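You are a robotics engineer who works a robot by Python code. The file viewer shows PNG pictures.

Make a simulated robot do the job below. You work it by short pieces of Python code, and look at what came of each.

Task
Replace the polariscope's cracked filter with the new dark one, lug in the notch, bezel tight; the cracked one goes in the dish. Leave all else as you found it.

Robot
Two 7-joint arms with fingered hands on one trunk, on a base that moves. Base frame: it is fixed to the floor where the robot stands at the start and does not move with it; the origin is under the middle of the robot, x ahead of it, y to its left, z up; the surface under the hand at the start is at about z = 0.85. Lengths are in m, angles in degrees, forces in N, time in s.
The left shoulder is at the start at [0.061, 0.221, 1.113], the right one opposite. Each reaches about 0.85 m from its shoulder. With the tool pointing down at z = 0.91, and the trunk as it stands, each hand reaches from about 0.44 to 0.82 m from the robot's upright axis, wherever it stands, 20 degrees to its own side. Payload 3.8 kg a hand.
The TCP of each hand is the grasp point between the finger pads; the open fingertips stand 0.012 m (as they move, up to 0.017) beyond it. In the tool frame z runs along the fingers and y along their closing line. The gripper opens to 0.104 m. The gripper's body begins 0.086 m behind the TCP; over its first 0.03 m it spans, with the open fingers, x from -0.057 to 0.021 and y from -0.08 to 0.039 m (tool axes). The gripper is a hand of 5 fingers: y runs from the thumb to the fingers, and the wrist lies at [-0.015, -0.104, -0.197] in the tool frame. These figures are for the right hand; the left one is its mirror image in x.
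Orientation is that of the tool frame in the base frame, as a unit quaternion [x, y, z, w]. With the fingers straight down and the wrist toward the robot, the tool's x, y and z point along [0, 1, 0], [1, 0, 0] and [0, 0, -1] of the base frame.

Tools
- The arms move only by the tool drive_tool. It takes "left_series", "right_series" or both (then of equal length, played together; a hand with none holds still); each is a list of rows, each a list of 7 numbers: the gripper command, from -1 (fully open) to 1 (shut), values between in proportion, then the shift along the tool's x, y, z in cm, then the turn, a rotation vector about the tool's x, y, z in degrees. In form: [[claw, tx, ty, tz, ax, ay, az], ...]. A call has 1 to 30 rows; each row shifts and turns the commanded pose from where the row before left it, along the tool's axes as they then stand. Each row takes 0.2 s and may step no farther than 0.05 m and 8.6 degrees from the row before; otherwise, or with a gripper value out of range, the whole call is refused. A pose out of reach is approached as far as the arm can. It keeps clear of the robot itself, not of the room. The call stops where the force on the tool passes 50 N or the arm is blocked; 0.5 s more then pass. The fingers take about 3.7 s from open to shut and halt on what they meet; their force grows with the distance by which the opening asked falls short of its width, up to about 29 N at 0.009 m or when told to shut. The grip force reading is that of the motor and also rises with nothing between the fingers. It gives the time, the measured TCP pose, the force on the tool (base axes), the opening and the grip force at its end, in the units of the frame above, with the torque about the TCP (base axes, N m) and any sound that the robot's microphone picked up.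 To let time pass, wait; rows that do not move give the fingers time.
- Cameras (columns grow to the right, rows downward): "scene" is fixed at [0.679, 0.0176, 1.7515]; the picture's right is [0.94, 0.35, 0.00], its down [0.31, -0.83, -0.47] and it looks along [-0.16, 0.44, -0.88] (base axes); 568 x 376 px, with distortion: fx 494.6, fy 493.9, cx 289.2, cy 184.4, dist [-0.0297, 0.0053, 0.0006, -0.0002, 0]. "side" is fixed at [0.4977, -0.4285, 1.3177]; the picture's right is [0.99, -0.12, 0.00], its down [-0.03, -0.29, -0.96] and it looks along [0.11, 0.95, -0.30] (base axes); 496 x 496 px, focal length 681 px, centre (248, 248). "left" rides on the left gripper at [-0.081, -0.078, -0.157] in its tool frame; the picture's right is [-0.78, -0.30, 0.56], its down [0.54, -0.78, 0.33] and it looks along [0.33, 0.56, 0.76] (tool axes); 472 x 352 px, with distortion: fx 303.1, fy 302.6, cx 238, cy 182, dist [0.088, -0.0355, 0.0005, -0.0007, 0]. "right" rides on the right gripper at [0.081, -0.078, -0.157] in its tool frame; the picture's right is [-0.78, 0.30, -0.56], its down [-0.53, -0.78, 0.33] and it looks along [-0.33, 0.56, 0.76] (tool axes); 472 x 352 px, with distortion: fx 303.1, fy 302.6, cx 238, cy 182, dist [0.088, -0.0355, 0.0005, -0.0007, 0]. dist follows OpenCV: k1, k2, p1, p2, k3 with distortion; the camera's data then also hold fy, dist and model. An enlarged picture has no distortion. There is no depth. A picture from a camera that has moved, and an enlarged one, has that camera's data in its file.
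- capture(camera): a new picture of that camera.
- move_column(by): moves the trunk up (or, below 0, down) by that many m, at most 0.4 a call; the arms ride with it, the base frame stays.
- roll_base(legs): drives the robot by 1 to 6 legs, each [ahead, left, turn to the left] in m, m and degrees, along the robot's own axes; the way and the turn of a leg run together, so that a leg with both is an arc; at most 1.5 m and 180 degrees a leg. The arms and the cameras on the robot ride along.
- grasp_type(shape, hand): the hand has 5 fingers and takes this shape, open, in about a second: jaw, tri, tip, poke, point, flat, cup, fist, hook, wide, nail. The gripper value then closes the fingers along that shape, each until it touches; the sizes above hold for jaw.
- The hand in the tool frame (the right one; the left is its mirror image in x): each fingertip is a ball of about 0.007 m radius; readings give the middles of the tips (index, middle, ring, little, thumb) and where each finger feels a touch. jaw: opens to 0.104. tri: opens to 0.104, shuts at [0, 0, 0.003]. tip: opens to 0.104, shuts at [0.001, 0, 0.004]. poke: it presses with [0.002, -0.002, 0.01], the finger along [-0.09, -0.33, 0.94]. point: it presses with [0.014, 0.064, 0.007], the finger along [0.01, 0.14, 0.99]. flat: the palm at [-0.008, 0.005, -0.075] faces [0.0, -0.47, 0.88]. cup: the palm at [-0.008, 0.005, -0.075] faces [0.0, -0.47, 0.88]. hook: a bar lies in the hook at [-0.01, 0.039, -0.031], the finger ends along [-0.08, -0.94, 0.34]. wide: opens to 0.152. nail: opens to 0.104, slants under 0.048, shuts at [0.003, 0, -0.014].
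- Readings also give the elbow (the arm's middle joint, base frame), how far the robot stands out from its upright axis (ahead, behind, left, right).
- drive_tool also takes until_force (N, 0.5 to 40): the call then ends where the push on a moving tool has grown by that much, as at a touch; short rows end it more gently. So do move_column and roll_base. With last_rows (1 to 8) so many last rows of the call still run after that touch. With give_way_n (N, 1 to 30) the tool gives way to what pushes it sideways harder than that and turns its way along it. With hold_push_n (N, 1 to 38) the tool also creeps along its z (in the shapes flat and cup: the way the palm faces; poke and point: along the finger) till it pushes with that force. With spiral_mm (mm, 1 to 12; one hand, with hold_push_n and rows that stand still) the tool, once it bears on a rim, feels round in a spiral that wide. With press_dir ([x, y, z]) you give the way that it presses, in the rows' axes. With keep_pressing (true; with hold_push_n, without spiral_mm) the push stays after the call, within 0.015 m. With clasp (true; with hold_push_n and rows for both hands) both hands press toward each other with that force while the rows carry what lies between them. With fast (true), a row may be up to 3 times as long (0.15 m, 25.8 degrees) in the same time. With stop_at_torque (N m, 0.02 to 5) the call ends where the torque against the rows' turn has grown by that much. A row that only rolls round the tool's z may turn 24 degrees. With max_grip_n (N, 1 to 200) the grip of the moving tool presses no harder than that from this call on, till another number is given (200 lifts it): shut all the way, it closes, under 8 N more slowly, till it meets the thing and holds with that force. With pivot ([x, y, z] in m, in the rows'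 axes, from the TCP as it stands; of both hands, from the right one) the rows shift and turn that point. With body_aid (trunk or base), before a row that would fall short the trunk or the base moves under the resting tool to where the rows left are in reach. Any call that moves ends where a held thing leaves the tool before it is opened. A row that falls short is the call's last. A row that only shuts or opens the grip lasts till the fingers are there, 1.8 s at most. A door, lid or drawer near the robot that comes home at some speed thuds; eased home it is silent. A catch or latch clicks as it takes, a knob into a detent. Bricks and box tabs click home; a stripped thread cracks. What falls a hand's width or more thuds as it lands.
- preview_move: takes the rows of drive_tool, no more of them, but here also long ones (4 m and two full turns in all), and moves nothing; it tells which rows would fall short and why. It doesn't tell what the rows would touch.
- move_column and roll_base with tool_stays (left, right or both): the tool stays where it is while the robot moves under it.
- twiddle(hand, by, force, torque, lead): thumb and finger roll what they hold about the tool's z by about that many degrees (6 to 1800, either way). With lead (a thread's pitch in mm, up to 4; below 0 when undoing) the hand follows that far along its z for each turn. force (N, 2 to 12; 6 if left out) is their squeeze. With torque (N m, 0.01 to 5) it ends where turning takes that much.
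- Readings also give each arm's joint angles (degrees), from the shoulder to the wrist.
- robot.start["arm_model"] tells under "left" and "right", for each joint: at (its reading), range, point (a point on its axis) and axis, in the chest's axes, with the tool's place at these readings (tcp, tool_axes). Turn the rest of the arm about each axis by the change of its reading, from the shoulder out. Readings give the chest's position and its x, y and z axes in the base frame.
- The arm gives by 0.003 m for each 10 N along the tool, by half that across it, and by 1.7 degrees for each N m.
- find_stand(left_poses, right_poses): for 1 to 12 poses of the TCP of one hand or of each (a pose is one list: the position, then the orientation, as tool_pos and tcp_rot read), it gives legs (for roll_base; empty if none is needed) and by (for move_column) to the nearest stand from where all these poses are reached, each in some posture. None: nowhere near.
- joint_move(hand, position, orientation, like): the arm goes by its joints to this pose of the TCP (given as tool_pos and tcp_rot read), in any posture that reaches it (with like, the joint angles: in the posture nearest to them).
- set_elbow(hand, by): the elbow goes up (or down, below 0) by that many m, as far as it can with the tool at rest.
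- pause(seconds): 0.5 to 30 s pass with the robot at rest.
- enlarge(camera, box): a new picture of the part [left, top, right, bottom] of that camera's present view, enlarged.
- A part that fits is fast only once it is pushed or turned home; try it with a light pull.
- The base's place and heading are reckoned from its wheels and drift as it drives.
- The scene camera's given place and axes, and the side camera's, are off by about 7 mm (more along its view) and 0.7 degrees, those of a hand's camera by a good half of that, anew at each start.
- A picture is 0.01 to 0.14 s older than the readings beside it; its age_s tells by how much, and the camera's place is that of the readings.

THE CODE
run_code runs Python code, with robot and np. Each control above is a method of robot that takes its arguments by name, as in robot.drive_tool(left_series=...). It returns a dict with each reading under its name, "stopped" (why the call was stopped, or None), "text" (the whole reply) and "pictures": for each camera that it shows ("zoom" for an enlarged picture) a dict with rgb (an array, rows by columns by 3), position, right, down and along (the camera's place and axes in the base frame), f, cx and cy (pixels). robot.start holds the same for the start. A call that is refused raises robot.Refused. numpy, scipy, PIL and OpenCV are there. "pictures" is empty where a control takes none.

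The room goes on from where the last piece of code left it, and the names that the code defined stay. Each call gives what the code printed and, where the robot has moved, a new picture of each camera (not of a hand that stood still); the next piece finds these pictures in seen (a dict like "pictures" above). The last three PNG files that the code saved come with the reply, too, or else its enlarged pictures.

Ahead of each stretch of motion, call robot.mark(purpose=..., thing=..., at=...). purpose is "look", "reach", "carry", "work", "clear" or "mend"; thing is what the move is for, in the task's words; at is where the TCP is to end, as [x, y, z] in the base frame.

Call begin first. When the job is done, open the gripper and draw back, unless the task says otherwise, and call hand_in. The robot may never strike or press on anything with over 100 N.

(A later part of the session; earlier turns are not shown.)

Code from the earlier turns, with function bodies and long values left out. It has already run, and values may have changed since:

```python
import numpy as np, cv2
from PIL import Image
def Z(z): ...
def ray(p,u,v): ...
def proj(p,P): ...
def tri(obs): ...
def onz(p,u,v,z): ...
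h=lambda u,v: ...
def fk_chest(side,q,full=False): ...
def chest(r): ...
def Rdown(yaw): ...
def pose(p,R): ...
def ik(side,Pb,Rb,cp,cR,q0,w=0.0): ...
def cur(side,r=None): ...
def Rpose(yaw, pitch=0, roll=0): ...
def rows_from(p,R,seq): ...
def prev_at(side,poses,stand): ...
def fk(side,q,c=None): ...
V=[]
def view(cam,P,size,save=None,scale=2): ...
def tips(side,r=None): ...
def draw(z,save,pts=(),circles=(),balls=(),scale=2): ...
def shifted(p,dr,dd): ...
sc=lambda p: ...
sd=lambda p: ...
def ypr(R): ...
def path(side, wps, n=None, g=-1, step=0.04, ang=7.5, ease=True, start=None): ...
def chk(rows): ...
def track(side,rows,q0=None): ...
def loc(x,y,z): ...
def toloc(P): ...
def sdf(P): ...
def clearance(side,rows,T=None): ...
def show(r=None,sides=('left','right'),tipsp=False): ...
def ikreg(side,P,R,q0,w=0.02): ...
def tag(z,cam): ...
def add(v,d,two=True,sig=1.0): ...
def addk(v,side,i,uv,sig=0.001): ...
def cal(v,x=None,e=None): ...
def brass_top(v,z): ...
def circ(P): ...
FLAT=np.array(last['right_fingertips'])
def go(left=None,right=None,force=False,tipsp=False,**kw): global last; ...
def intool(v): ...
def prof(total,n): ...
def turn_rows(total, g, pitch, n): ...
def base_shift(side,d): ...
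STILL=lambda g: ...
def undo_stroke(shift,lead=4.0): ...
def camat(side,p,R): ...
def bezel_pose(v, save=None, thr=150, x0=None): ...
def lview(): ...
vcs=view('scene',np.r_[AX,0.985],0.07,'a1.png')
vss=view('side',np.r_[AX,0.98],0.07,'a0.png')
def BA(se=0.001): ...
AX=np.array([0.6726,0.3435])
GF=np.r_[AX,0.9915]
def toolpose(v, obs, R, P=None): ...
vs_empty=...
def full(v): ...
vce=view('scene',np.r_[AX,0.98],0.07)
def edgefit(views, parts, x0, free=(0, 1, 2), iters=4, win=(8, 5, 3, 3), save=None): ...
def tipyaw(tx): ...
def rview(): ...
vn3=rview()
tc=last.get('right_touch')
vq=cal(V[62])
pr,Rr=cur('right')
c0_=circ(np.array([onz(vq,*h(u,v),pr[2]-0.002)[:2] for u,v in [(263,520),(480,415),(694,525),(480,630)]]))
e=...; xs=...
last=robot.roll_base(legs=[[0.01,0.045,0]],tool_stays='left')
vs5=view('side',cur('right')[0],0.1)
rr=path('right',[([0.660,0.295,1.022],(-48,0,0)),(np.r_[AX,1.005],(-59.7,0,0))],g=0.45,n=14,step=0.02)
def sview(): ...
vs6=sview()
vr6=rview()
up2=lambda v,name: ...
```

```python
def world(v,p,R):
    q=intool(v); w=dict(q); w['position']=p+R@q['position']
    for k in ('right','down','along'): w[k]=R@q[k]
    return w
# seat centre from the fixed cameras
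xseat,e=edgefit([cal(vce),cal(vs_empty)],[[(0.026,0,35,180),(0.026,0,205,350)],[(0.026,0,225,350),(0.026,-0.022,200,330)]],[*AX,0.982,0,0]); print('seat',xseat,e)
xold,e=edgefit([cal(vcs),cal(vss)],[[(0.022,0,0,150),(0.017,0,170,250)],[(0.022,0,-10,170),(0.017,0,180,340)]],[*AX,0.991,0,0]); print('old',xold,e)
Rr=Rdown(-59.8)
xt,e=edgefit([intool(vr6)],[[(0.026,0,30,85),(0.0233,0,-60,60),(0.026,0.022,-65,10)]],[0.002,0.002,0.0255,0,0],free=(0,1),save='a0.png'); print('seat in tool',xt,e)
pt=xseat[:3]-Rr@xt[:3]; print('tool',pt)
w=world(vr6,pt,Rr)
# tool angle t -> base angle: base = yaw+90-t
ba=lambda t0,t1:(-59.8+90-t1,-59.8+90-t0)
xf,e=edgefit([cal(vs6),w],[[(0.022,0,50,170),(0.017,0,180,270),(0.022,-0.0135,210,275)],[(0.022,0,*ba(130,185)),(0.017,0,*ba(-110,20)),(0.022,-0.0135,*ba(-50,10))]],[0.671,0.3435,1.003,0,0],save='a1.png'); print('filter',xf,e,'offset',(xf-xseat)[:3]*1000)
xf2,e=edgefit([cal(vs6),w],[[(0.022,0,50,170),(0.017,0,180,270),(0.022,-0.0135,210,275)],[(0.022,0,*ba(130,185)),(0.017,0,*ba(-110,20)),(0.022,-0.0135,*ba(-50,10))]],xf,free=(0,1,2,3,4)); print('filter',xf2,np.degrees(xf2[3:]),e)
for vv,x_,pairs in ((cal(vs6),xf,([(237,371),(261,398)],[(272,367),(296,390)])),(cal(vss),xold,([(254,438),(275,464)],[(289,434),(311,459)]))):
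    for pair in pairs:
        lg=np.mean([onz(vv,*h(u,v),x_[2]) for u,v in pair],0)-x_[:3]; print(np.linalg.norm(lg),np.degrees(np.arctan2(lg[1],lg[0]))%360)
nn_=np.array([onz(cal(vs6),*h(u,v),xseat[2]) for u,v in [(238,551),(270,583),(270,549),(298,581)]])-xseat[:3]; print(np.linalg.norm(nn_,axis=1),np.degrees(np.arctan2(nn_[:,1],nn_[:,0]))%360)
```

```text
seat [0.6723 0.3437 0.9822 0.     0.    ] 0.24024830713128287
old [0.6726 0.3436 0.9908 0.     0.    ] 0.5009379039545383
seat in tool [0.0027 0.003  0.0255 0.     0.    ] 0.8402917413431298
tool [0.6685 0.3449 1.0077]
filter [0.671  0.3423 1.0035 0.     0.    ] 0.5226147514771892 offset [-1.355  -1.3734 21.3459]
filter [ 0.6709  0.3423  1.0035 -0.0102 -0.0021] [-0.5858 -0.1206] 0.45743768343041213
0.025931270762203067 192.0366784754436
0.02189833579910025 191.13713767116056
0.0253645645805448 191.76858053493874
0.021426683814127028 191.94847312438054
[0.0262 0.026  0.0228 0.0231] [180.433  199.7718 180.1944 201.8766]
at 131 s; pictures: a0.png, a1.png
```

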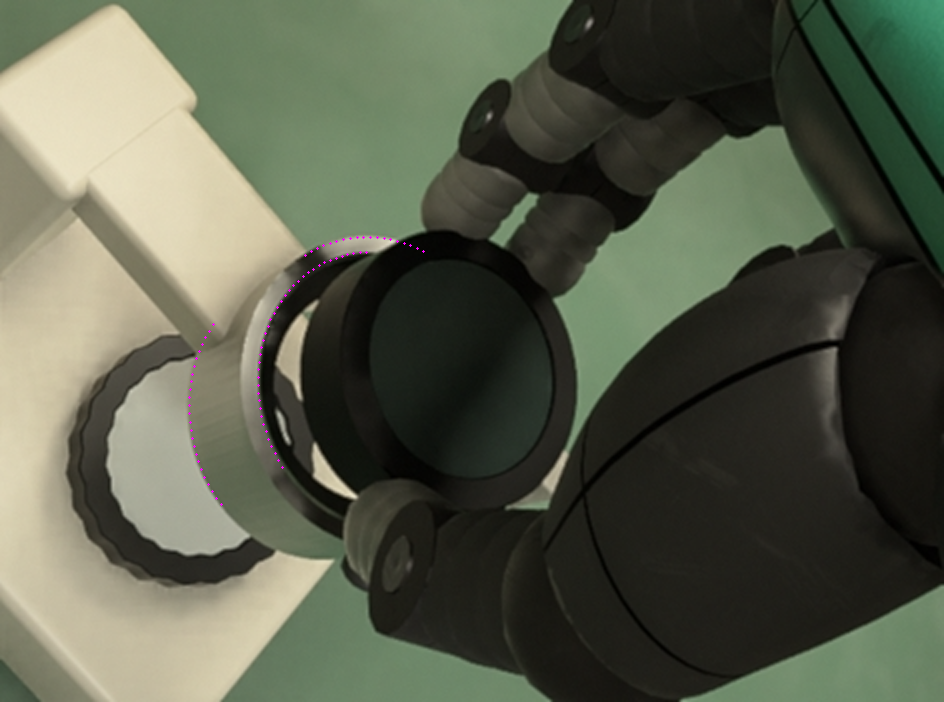

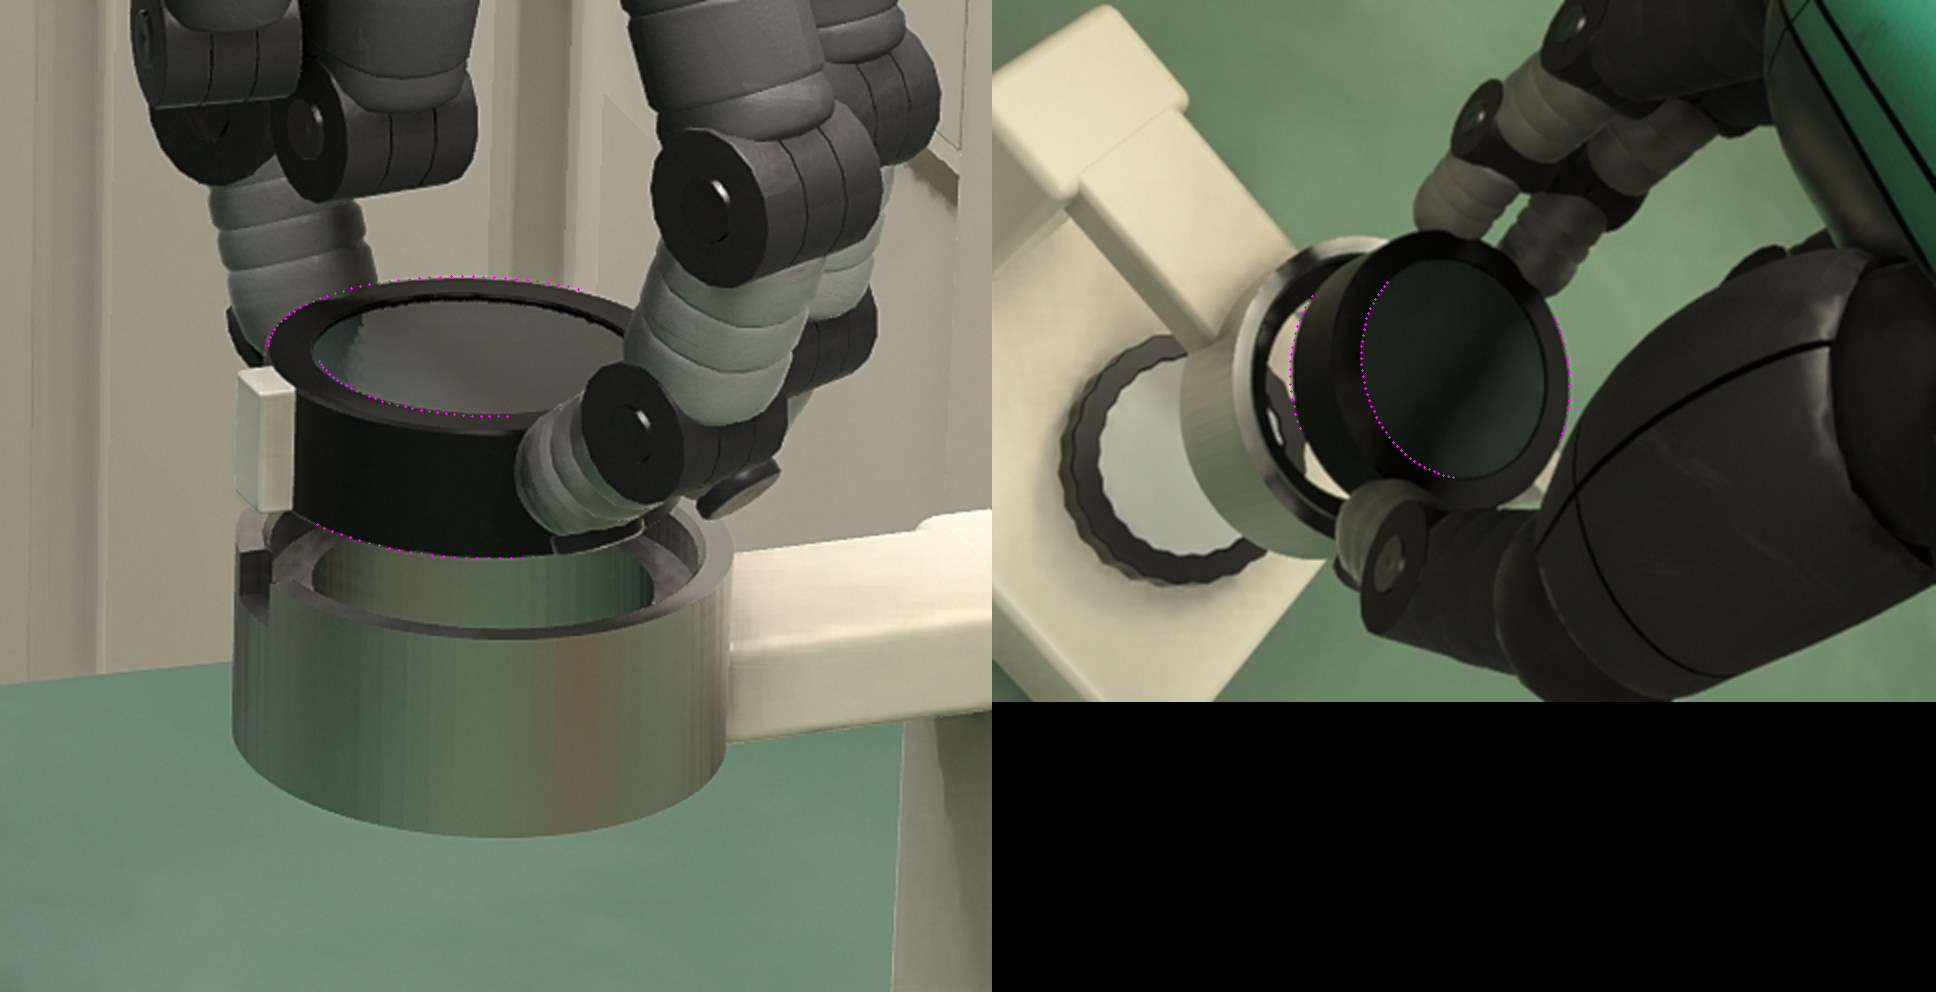

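```python
rows=[[0.45,*base_shift('right',np.array([0.0014,0.0013,-0.0055])*k),0,0,1.0*k] for k in (0.35,0.4,0.25)]
go(right=rows)
def seat_offset(zt_,x0):
    global vs6,vr6
    vs6=sview(); vr6=rview(); yaw=ypr(cur('right')[1])[0]; Rr=Rdown(yaw)
    xt,e=edgefit([intool(vr6)],[[(0.026,0,30,70),(0.023,0,-60,50),(0.026,0.0225,-65,0)]],[0.001,0.003,zt_,0,0],free=(0,1),save='a0.png'); print('seat in tool',xt,e)
    w=world(vr6,xseat[:3]-Rr@xt[:3],Rr); ba=lambda t0,t1:(yaw+90-t1,yaw+90-t0)
    xf,e=edgefit([cal(vs6),w],[[(0.022,0,50,170),(0.017,0,180,270),(0.022,-0.0135,210,275)],[(0.022,0,*ba(130,185)),(0.017,0,*ba(-110,20))]],[*x0,0,0],save='a1.png'); print('filter',xf,e,'offset',(xf-xseat)[:3]*1000)
    return xf
xf=seat_offset(0.020,[0.6723,0.3437,0.998])
```

```text
t 132.3 stopped: None
right [0.6733 0.3449 0.9988] [-60.5   0.2   0.2] F [-1.1, -0.2, 0.5] M [-0.03, 0.01, 0.01] gap 0.0386 grip 8.2 q [114.6, -9.5, -101.3, 42.8, -104.3, 107.9, -67.2]
   right_touch : [[0.007, 0.0226, 0.0035], [-0.0074, 0.0218, 0.003], None, None, [0.0003, -0.0213, 0.0032]]
   right joints allow a turn about the tool's z of : [10.0, -110.0]
seat in tool [0.0003 0.0028 0.02   0.     0.    ] 0.4806993630528579
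filter [0.673  0.3435 0.9982 0.     0.    ] 0.49810871668261963 offset [ 0.6345 -0.1193 16.0658]
at 132 s; pictures: scene, right, side, a0.png, a1.png
```

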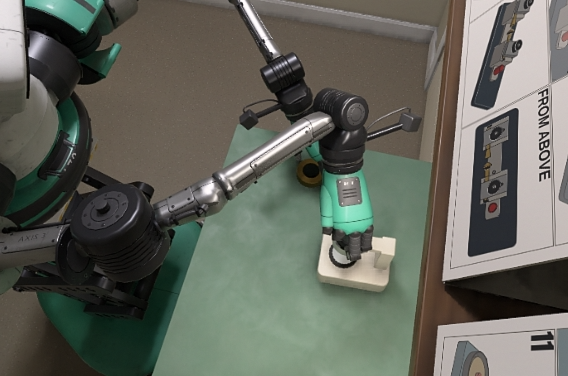

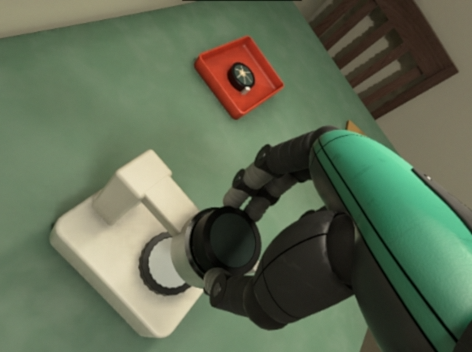

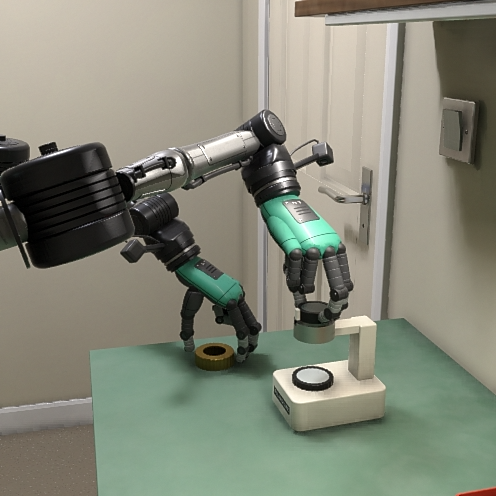

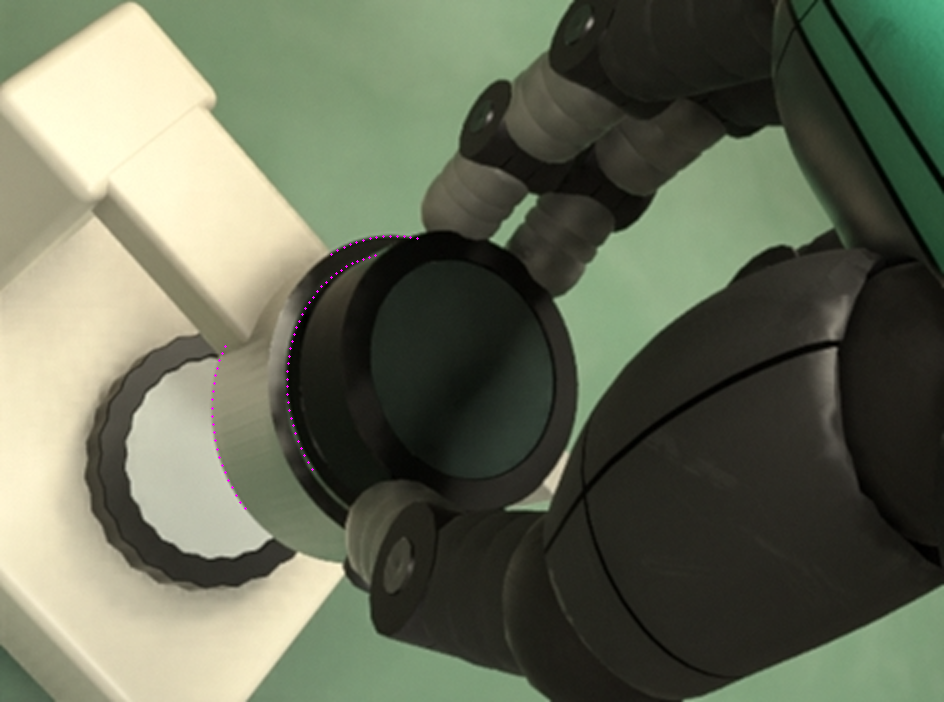

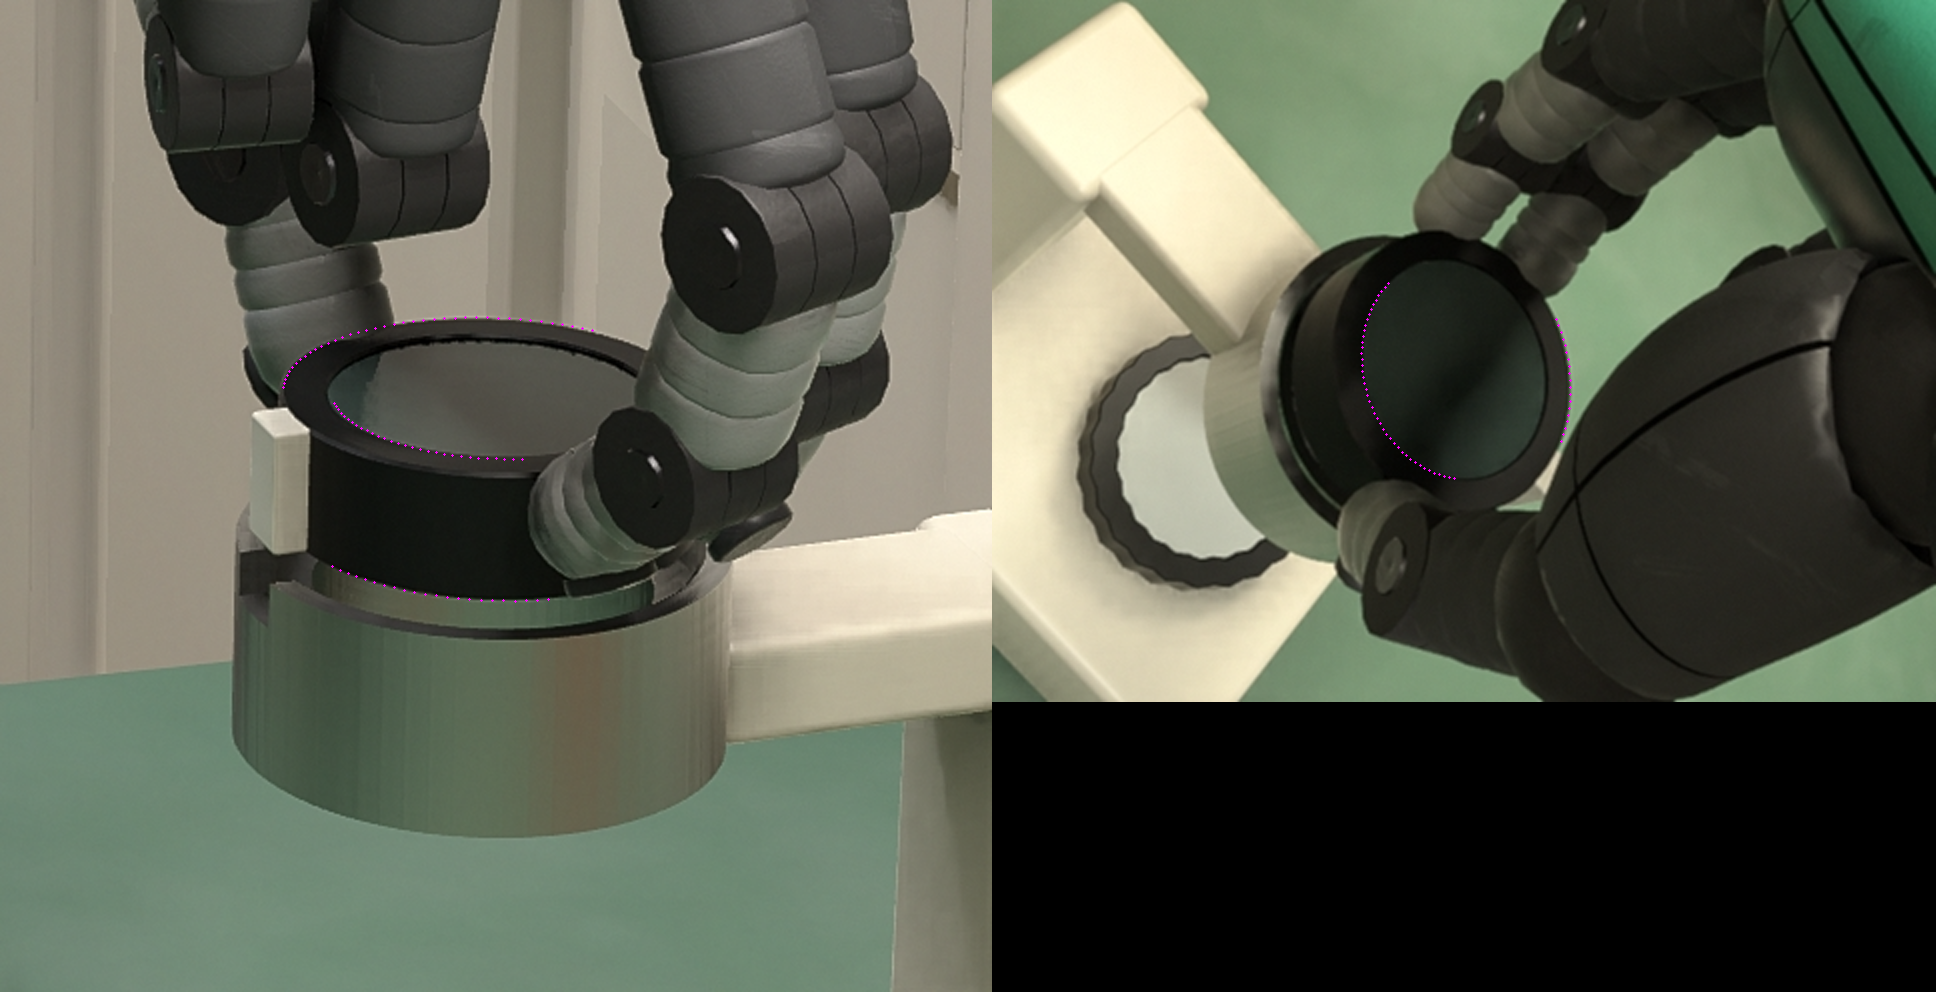

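```python
rows=[[0.45,*base_shift('right',[-0.0004,0,-0.001]),0,0,0]]+[[0.45,0,0,0.1,0,0,0]]*8
go(right=rows,until_force=3,tipsp=True)
vs7=sview(); vr7=rview(); up2(vr7,'a0.png')
xf,e=edgefit([cal(vs7)],[[(0.022,0,50,170),(0.017,0,180,270)]],[0.6725,0.3436,0.991,0,0],free=(0,2),save='a1.png'); print(xf,e,xold)
```

```text
t 134.5 stopped: stopped in row 9 (right hand): the force on the tool changed by as much as was asked; the commanded pose now lies on the row's line, as far along as the tool got
right [0.6736 0.3441 0.9929] [-60.5   0.3   0.2] F [1.0, 1.0, 2.1] M [-0.05, -0.01, -0.02] gap 0.0385 grip 7.5 q [114.1, -9.1, -101.5, 43.7, -104.5, 107.6, -66.4]
  tips [[0.0092, 0.0267, 0.0034], [-0.0077, 0.0272, 0.0029], [-0.0255, -0.0043, -0.0655], [-0.0367, -0.0051, -0.0715], [0.0005, -0.027, 0.0032]]
   right_touch : [[0.0072, 0.0217, 0.0042], [-0.008, 0.0231, 0.0074], None, None, [0.0002, -0.021, 0.003]]
   right joints allow a turn about the tool's z of : [10.0, -110.0]
   stopped in row 9 (right hand) : the force on the tool changed by as much as was asked; the commanded pose now lies on the row's line, as far along as the tool got
[0.6722 0.3436 0.9923 0.     0.    ] 0.25012804172164 [0.6726 0.3436 0.9908 0.     0.    ]
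at 135 s; pictures: scene, right, side, a0.png, a1.png
```

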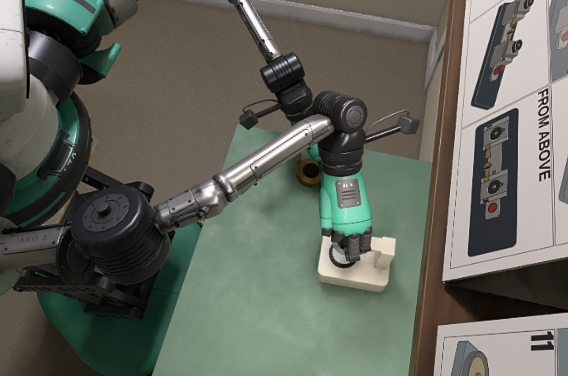

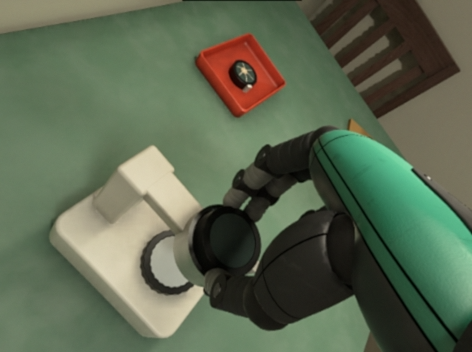

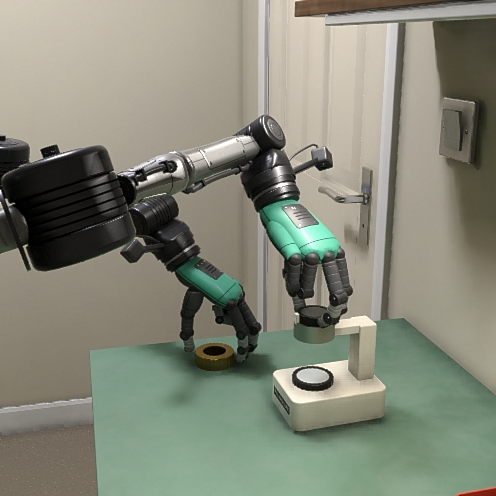

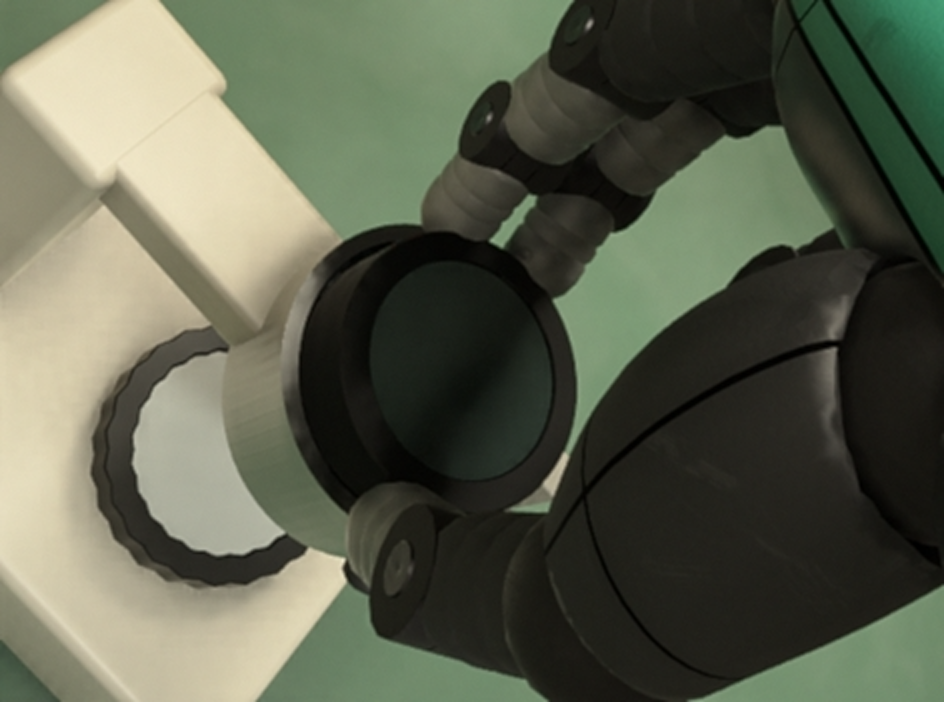

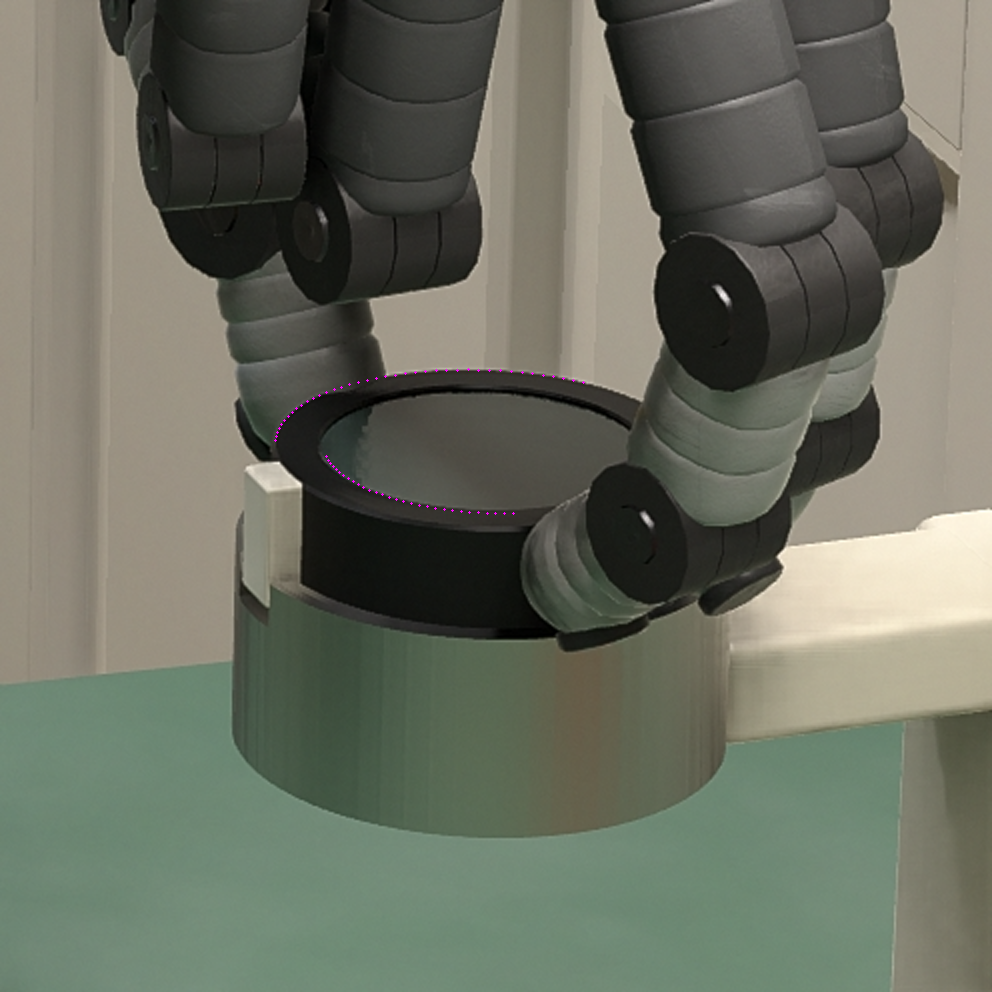

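```python
robot.mark(purpose='clear',thing="new dark filter, in the seat",at=[0.655,0.235,1.02])
go(right=[STILL(-0.1)])
vs8=sview(); vr8=rview(); up2(vr8,'a0.png')
xf,e=edgefit([cal(vs8)],[[(0.022,0,50,170),(0.017,0,180,270)]],[0.6725,0.3436,0.991,0,0],free=(0,2),save='a1.png'); print(xf,e,xold)
print(edgefit([cal(vs8)],[[(0.022,0,50,170),(0.017,0,180,270)]],xf,free=(0,2,3,4)))
```

```text
t 136.2 stopped: None
right [0.6736 0.344  0.9928] [-60.6   0.1   0.1] F [-0.3, -0.2, 0.2] M [0.0, -0.02, -0.01] gap 0.0574 grip 0.0 q [114.1, -9.1, -101.5, 43.8, -104.4, 107.6, -66.4]
   left_mean force : [-0.08, 0.02, 0.02]
   right_mean force : [0.06, 0.43, 0.85]
   right joints allow a turn about the tool's z of : [10.0, -110.0]
[0.672  0.3436 0.9908 0.     0.    ] 0.25664100828081254 [0.6726 0.3436 0.9908 0.     0.    ]
(array([ 0.6719,  0.3436,  0.9909, -0.0089, -0.0093]), 0.24881002976650196)
at 136 s; pictures: scene, right, side, a0.png, a1.png
```

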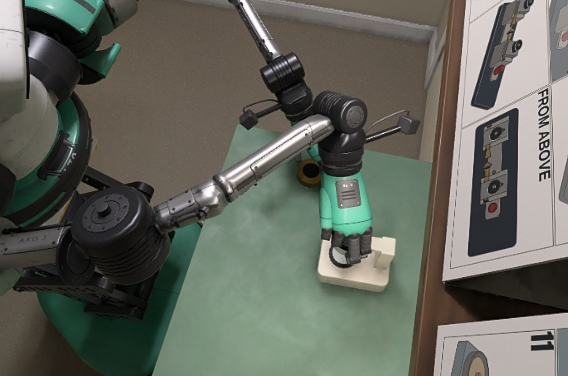

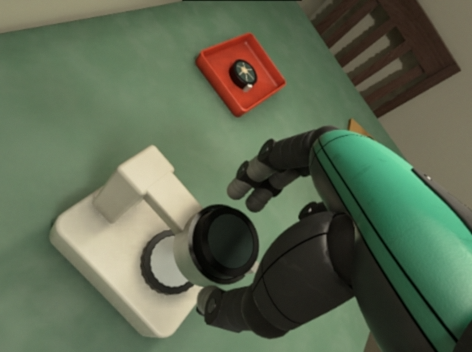

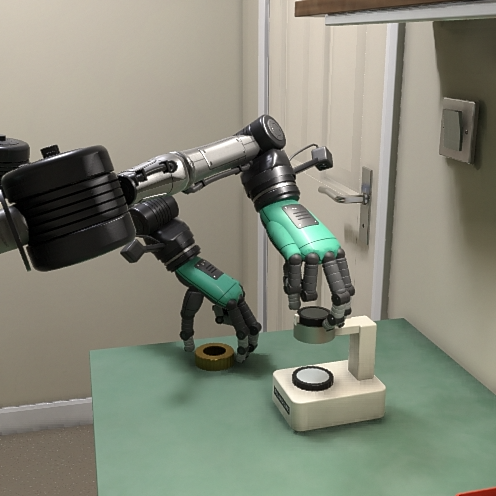

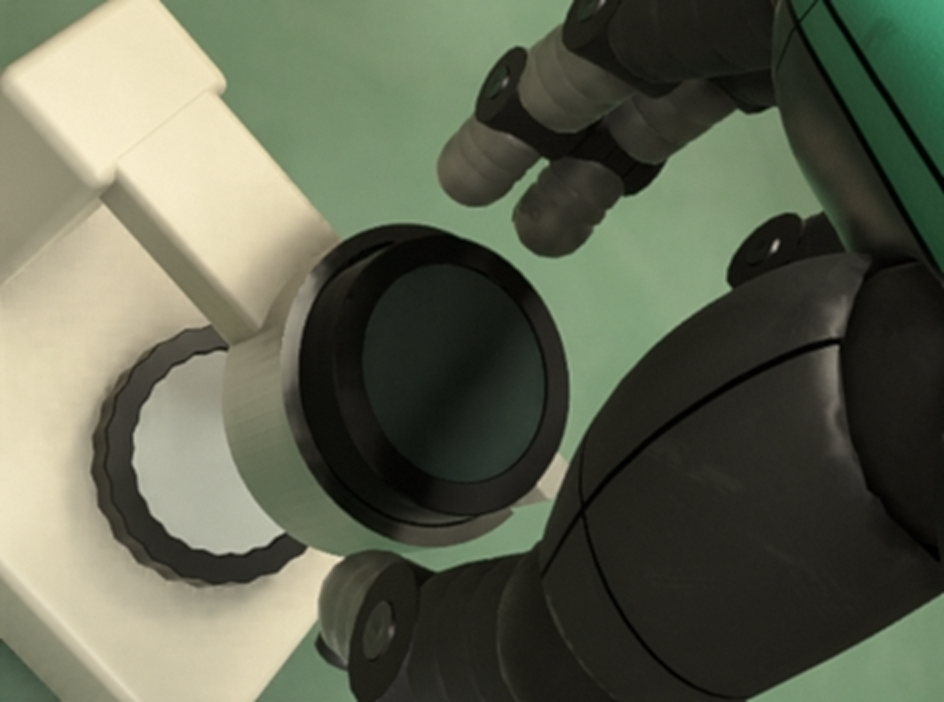

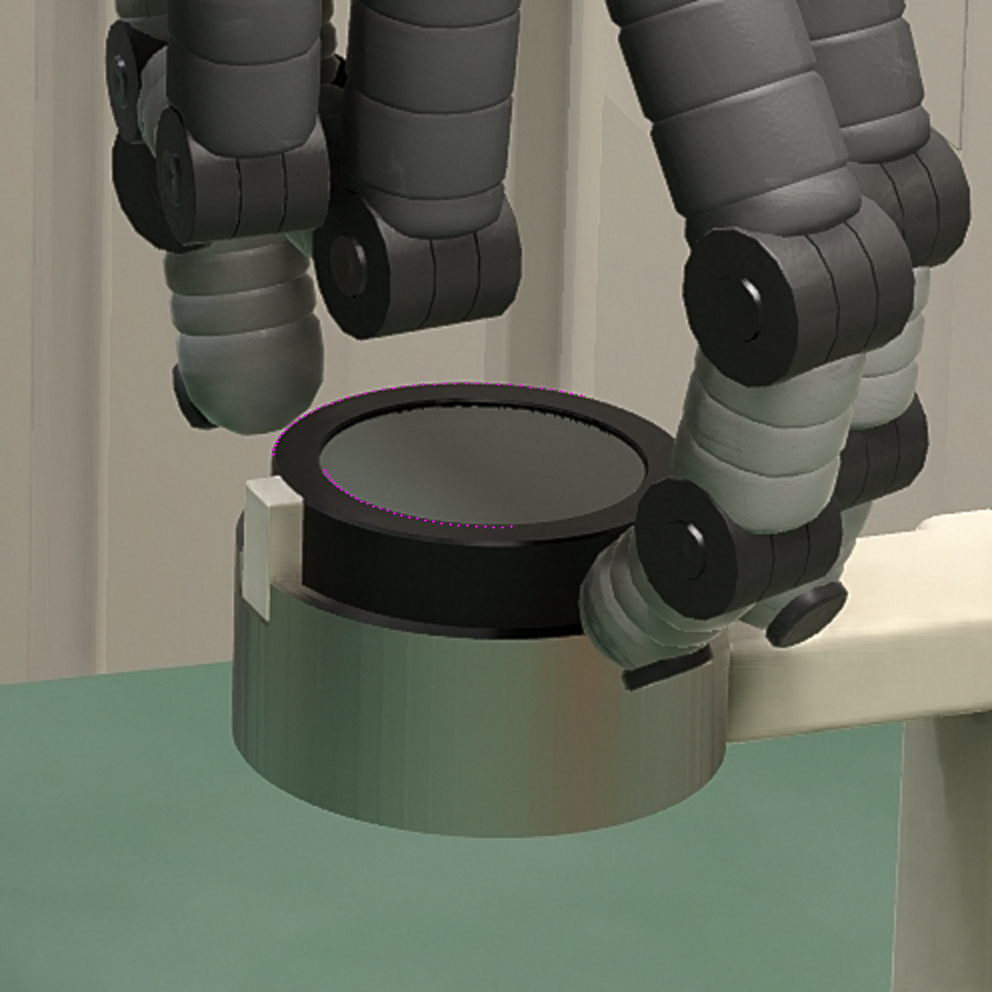

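```python
vb=lview()
xb,e=edgefit([intool(vb)],[[(0.018,0,150,290),(0.0292,0,-20,130)]],[-0.003,-0.002,0.003,0,0],free=(0,1),save='a0.png'); print(xb,e)
print('ref',edgefit([intool(V[21])],[[(0.018,0,150,290)]],[0.0005,0.001,-0.003,0,0],free=(0,1)),edgefit([intool(V[25])],[[(0.018,0,150,290),(0.0292,0,10,60)]],[0.0005,0.001,-0.003,0,0],free=(0,1)))
pr=cur('right')[0]
for yaw,roll in ((52,-11),(49,-11),(47,-11)):
    ES=(yaw,-3,roll); Rs=Rpose(*ES); ps=loc(0.062,-0.035,0.901)-Rs@FLAT[1]
    MID=ps+[-0.005,-0.02,0.10]
    rr=path('right',[(pr+[0,-0.003,0.028],(-55,0,0)),([0.668,0.28,1.02],(-5,0,-2)),(MID,(38,-2,-8))],n=18,g=-0.3,step=0.015)
    ex=rows_from(MID,Rpose(38,-2,-8),[(-1,ps+[0.003,-0.025,0.03],Rs),(-1,ps,Rs),(-1,ps-[0,0,0.01],Rs)])
    print(yaw,chk(rr),toloc(ps+FLAT@Rs.T)[[0,4]],robot.preview_move(right_series=rr+ex)['text'].split('\n')[0])
print(clearance('right',rr))
```

```text
[-0.0009 -0.002   0.003   0.      0.    ] 0.7086394891803892
ref (array([ 0.0016,  0.0005, -0.003 ,  0.    ,  0.    ]), 0.32682115586371063) (array([ 0.0015,  0.0001, -0.003 ,  0.    ,  0.    ]), 0.7462738927818717)
52 (18, np.float64(1.13), np.float64(8.41)) [[ 0.0387 -0.0242  0.902 ]
 [-0.0113 -0.0258  0.9206]] every row is in reach
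49 (18, np.float64(1.13), np.float64(8.41)) [[ 0.0393 -0.023   0.902 ]
 [-0.0107 -0.022   0.9206]] every row is in reach
47 (18, np.float64(1.13), np.float64(8.41)) [[ 0.0397 -0.0222  0.902 ]
 [-0.0102 -0.0195  0.9206]] every row is in reach
[[  1.  10.  17.  16.  16.  16.  16.  19.  27.  33.  35.  37.  37.  39.  42.  45.  47.  50.]
 [ 87.  98. 105. 105. 106. 106. 106. 106. 109. 109. 110. 108. 104. 100.  96.  93.  90.  88.]
 [ 39.  46.  51.  51.  51.  52.  54.  57.  61.  64.  68.  70.  73.  75.  79.  83.  87.  90.]
 [ 25.  35.  42.  42.  43.  45.  48.  51.  54.  58.  60.  61.  61.  62.  63.  64.  66.  68.]
 [ 98. 109. 116. 116. 116. 116. 116. 116. 116. 116. 116. 113. 110. 105. 100.  95.  91.  88.]]
at 136 s; pictures: scene, side, a0.png
```

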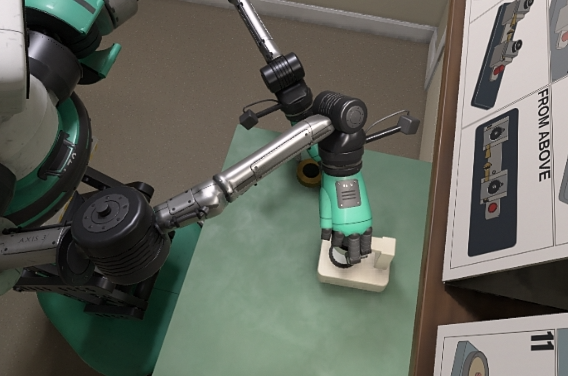

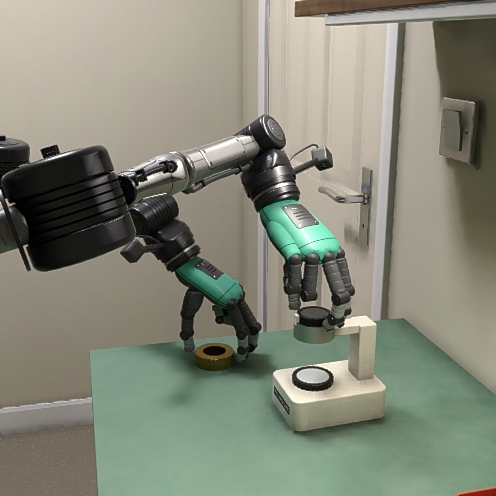

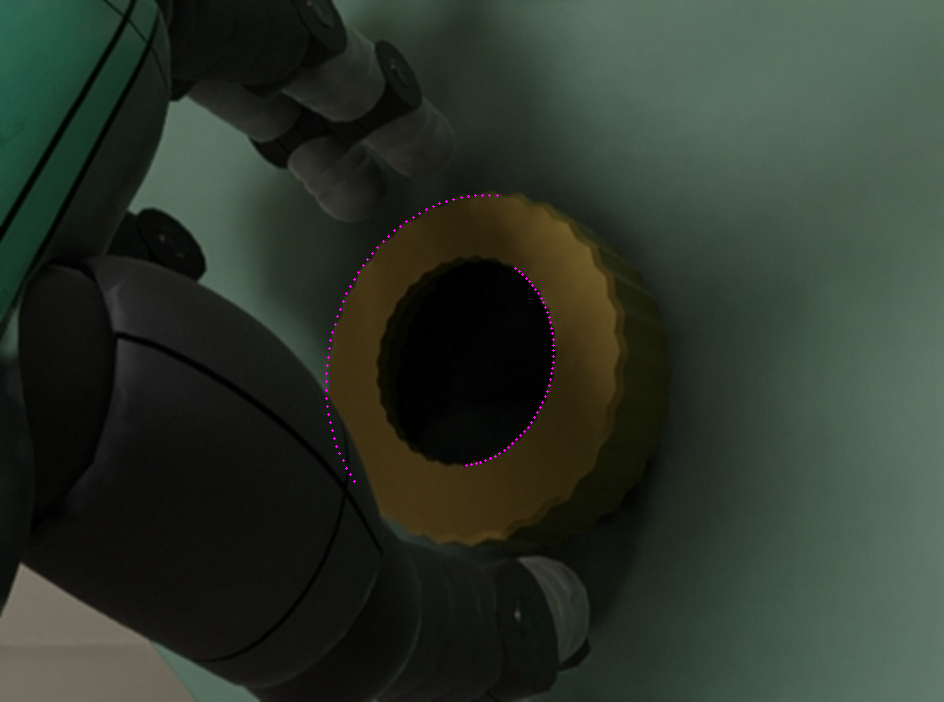

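```python
ES=(51,-3,-11); Rs=Rpose(*ES); ps=loc(0.060,-0.0355,0.901)-Rs@FLAT[1]
MID=ps+[-0.005,-0.022,0.10]
n=20
rr=path('right',[(pr+[0,-0.001,0.026],(-56,0,0)),([0.668,0.28,1.02],(-5,0,-2)),(MID,(38,-2,-8))],n=n,g=list(np.linspace(-0.2,-1,n)),step=0.012)
T=np.array(last['right_fingertips']); T2=T.copy(); T2[[0,1],1]=0.058; T2[4,1]=-0.06
print(chk(rr)); print(clearance('right',rr)[0]); print(clearance('right',rr,T2)[0])
rl=[STILL(-0.35)]*(n-5)+[[-0.35,-0.22*k,-0.12*k,0.65*k,0,0,0] for k in map(float,prof(1,5))]
robot.mark(purpose='reach',thing="bezel (left hand) and polariscope's base (right hand)",at=[0.558,0.504,0.8643])
go(left=rl,right=rr)
last=robot.grasp_type(shape='flat',hand='right'); show(tipsp=True)
vb=lview()
print(edgefit([intool(vb)],[[(0.018,0,150,290),(0.0292,0,10,60)]],[0.001,-0.001,-0.0035,0,0],free=(0,1),save='a0.png'))
v=view('right',np.r_[AX,0.982],0.07,'a1.png')
v=view('scene',np.r_[AX,0.985],0.07,'a2.png')
```

```text
(20, np.float64(1.1), np.float64(8.15))
[-1.  5. 12. 15. 15. 15. 15. 15. 18. 25. 33. 35. 37. 39. 41. 44. 48. 52. 55. 58.]
[20. 23. 27. 29. 28. 25. 24. 24. 28. 36. 47. 47. 47. 46. 45. 45. 46. 47. 48. 50.]
t 140.7 stopped: None
left [0.5579 0.5041 0.8641] [-25.2  -0.1  -0.1] F [-0.2, 0.4, -0.6] M [0.0, 0.0, -0.03] gap 0.071 grip 0.1 q [98.8, 64.8, -97.2, 114.5, 71.5, -47.7, 24.2]
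right [0.6597 0.2177 0.9856] [37.7 -1.8 -7.8] F [-0.8, -0.3, 0.9] M [0.03, 0.0, 0.03] gap 0.0988 grip 0.0 q [114.5, 45.2, -96.0, 99.0, -100.8, 63.1, -155.1]
   left joints allow a turn about the tool's z of : [180.0, -150.0]
   right joints allow a turn about the tool's z of : [150.0, -10.0]
t 141.6 stopped: None
left [0.558  0.5042 0.8643] [-25.2  -0.1  -0.1] F [0.3, -0.3, 0.2] M [-0.02, -0.01, 0.0] gap 0.071 grip 0.1 q [98.8, 64.8, -97.2, 114.5, 71.5, -47.8, 24.2]
  tips [[-0.0084, 0.0419, 0.0043], [0.0085, 0.0423, 0.0039], [0.0254, -0.0065, -0.0563], [0.0363, -0.0079, -0.0616], [-0.0005, -0.0422, 0.0031]]
right [0.6597 0.2181 0.9857] [37.4 -1.9 -7.8] F [-0.5, 0.0, -0.7] M [0.0, 0.0, 0.0] gap 0.0 grip 0.0 q [114.5, 45.1, -96.0, 99.0, -100.8, 63.2, -155.0]
  tips [[0.0116, 0.0913, -0.0181], [-0.0107, 0.1049, -0.0176], [-0.0324, 0.0904, -0.0156], [-0.0534, 0.0673, -0.028], [0.0484, 0.0517, -0.0455]]
(array([ 0.0013, -0.0009, -0.0035,  0.    ,  0.    ]), 0.4964152094543659)
view 66 right [122, 0, 228, 104]
view 67 scene [322, 207, 385, 270]
at 142 s; pictures: scene, right, left, side, a0.png, a1.png, a2.png
```

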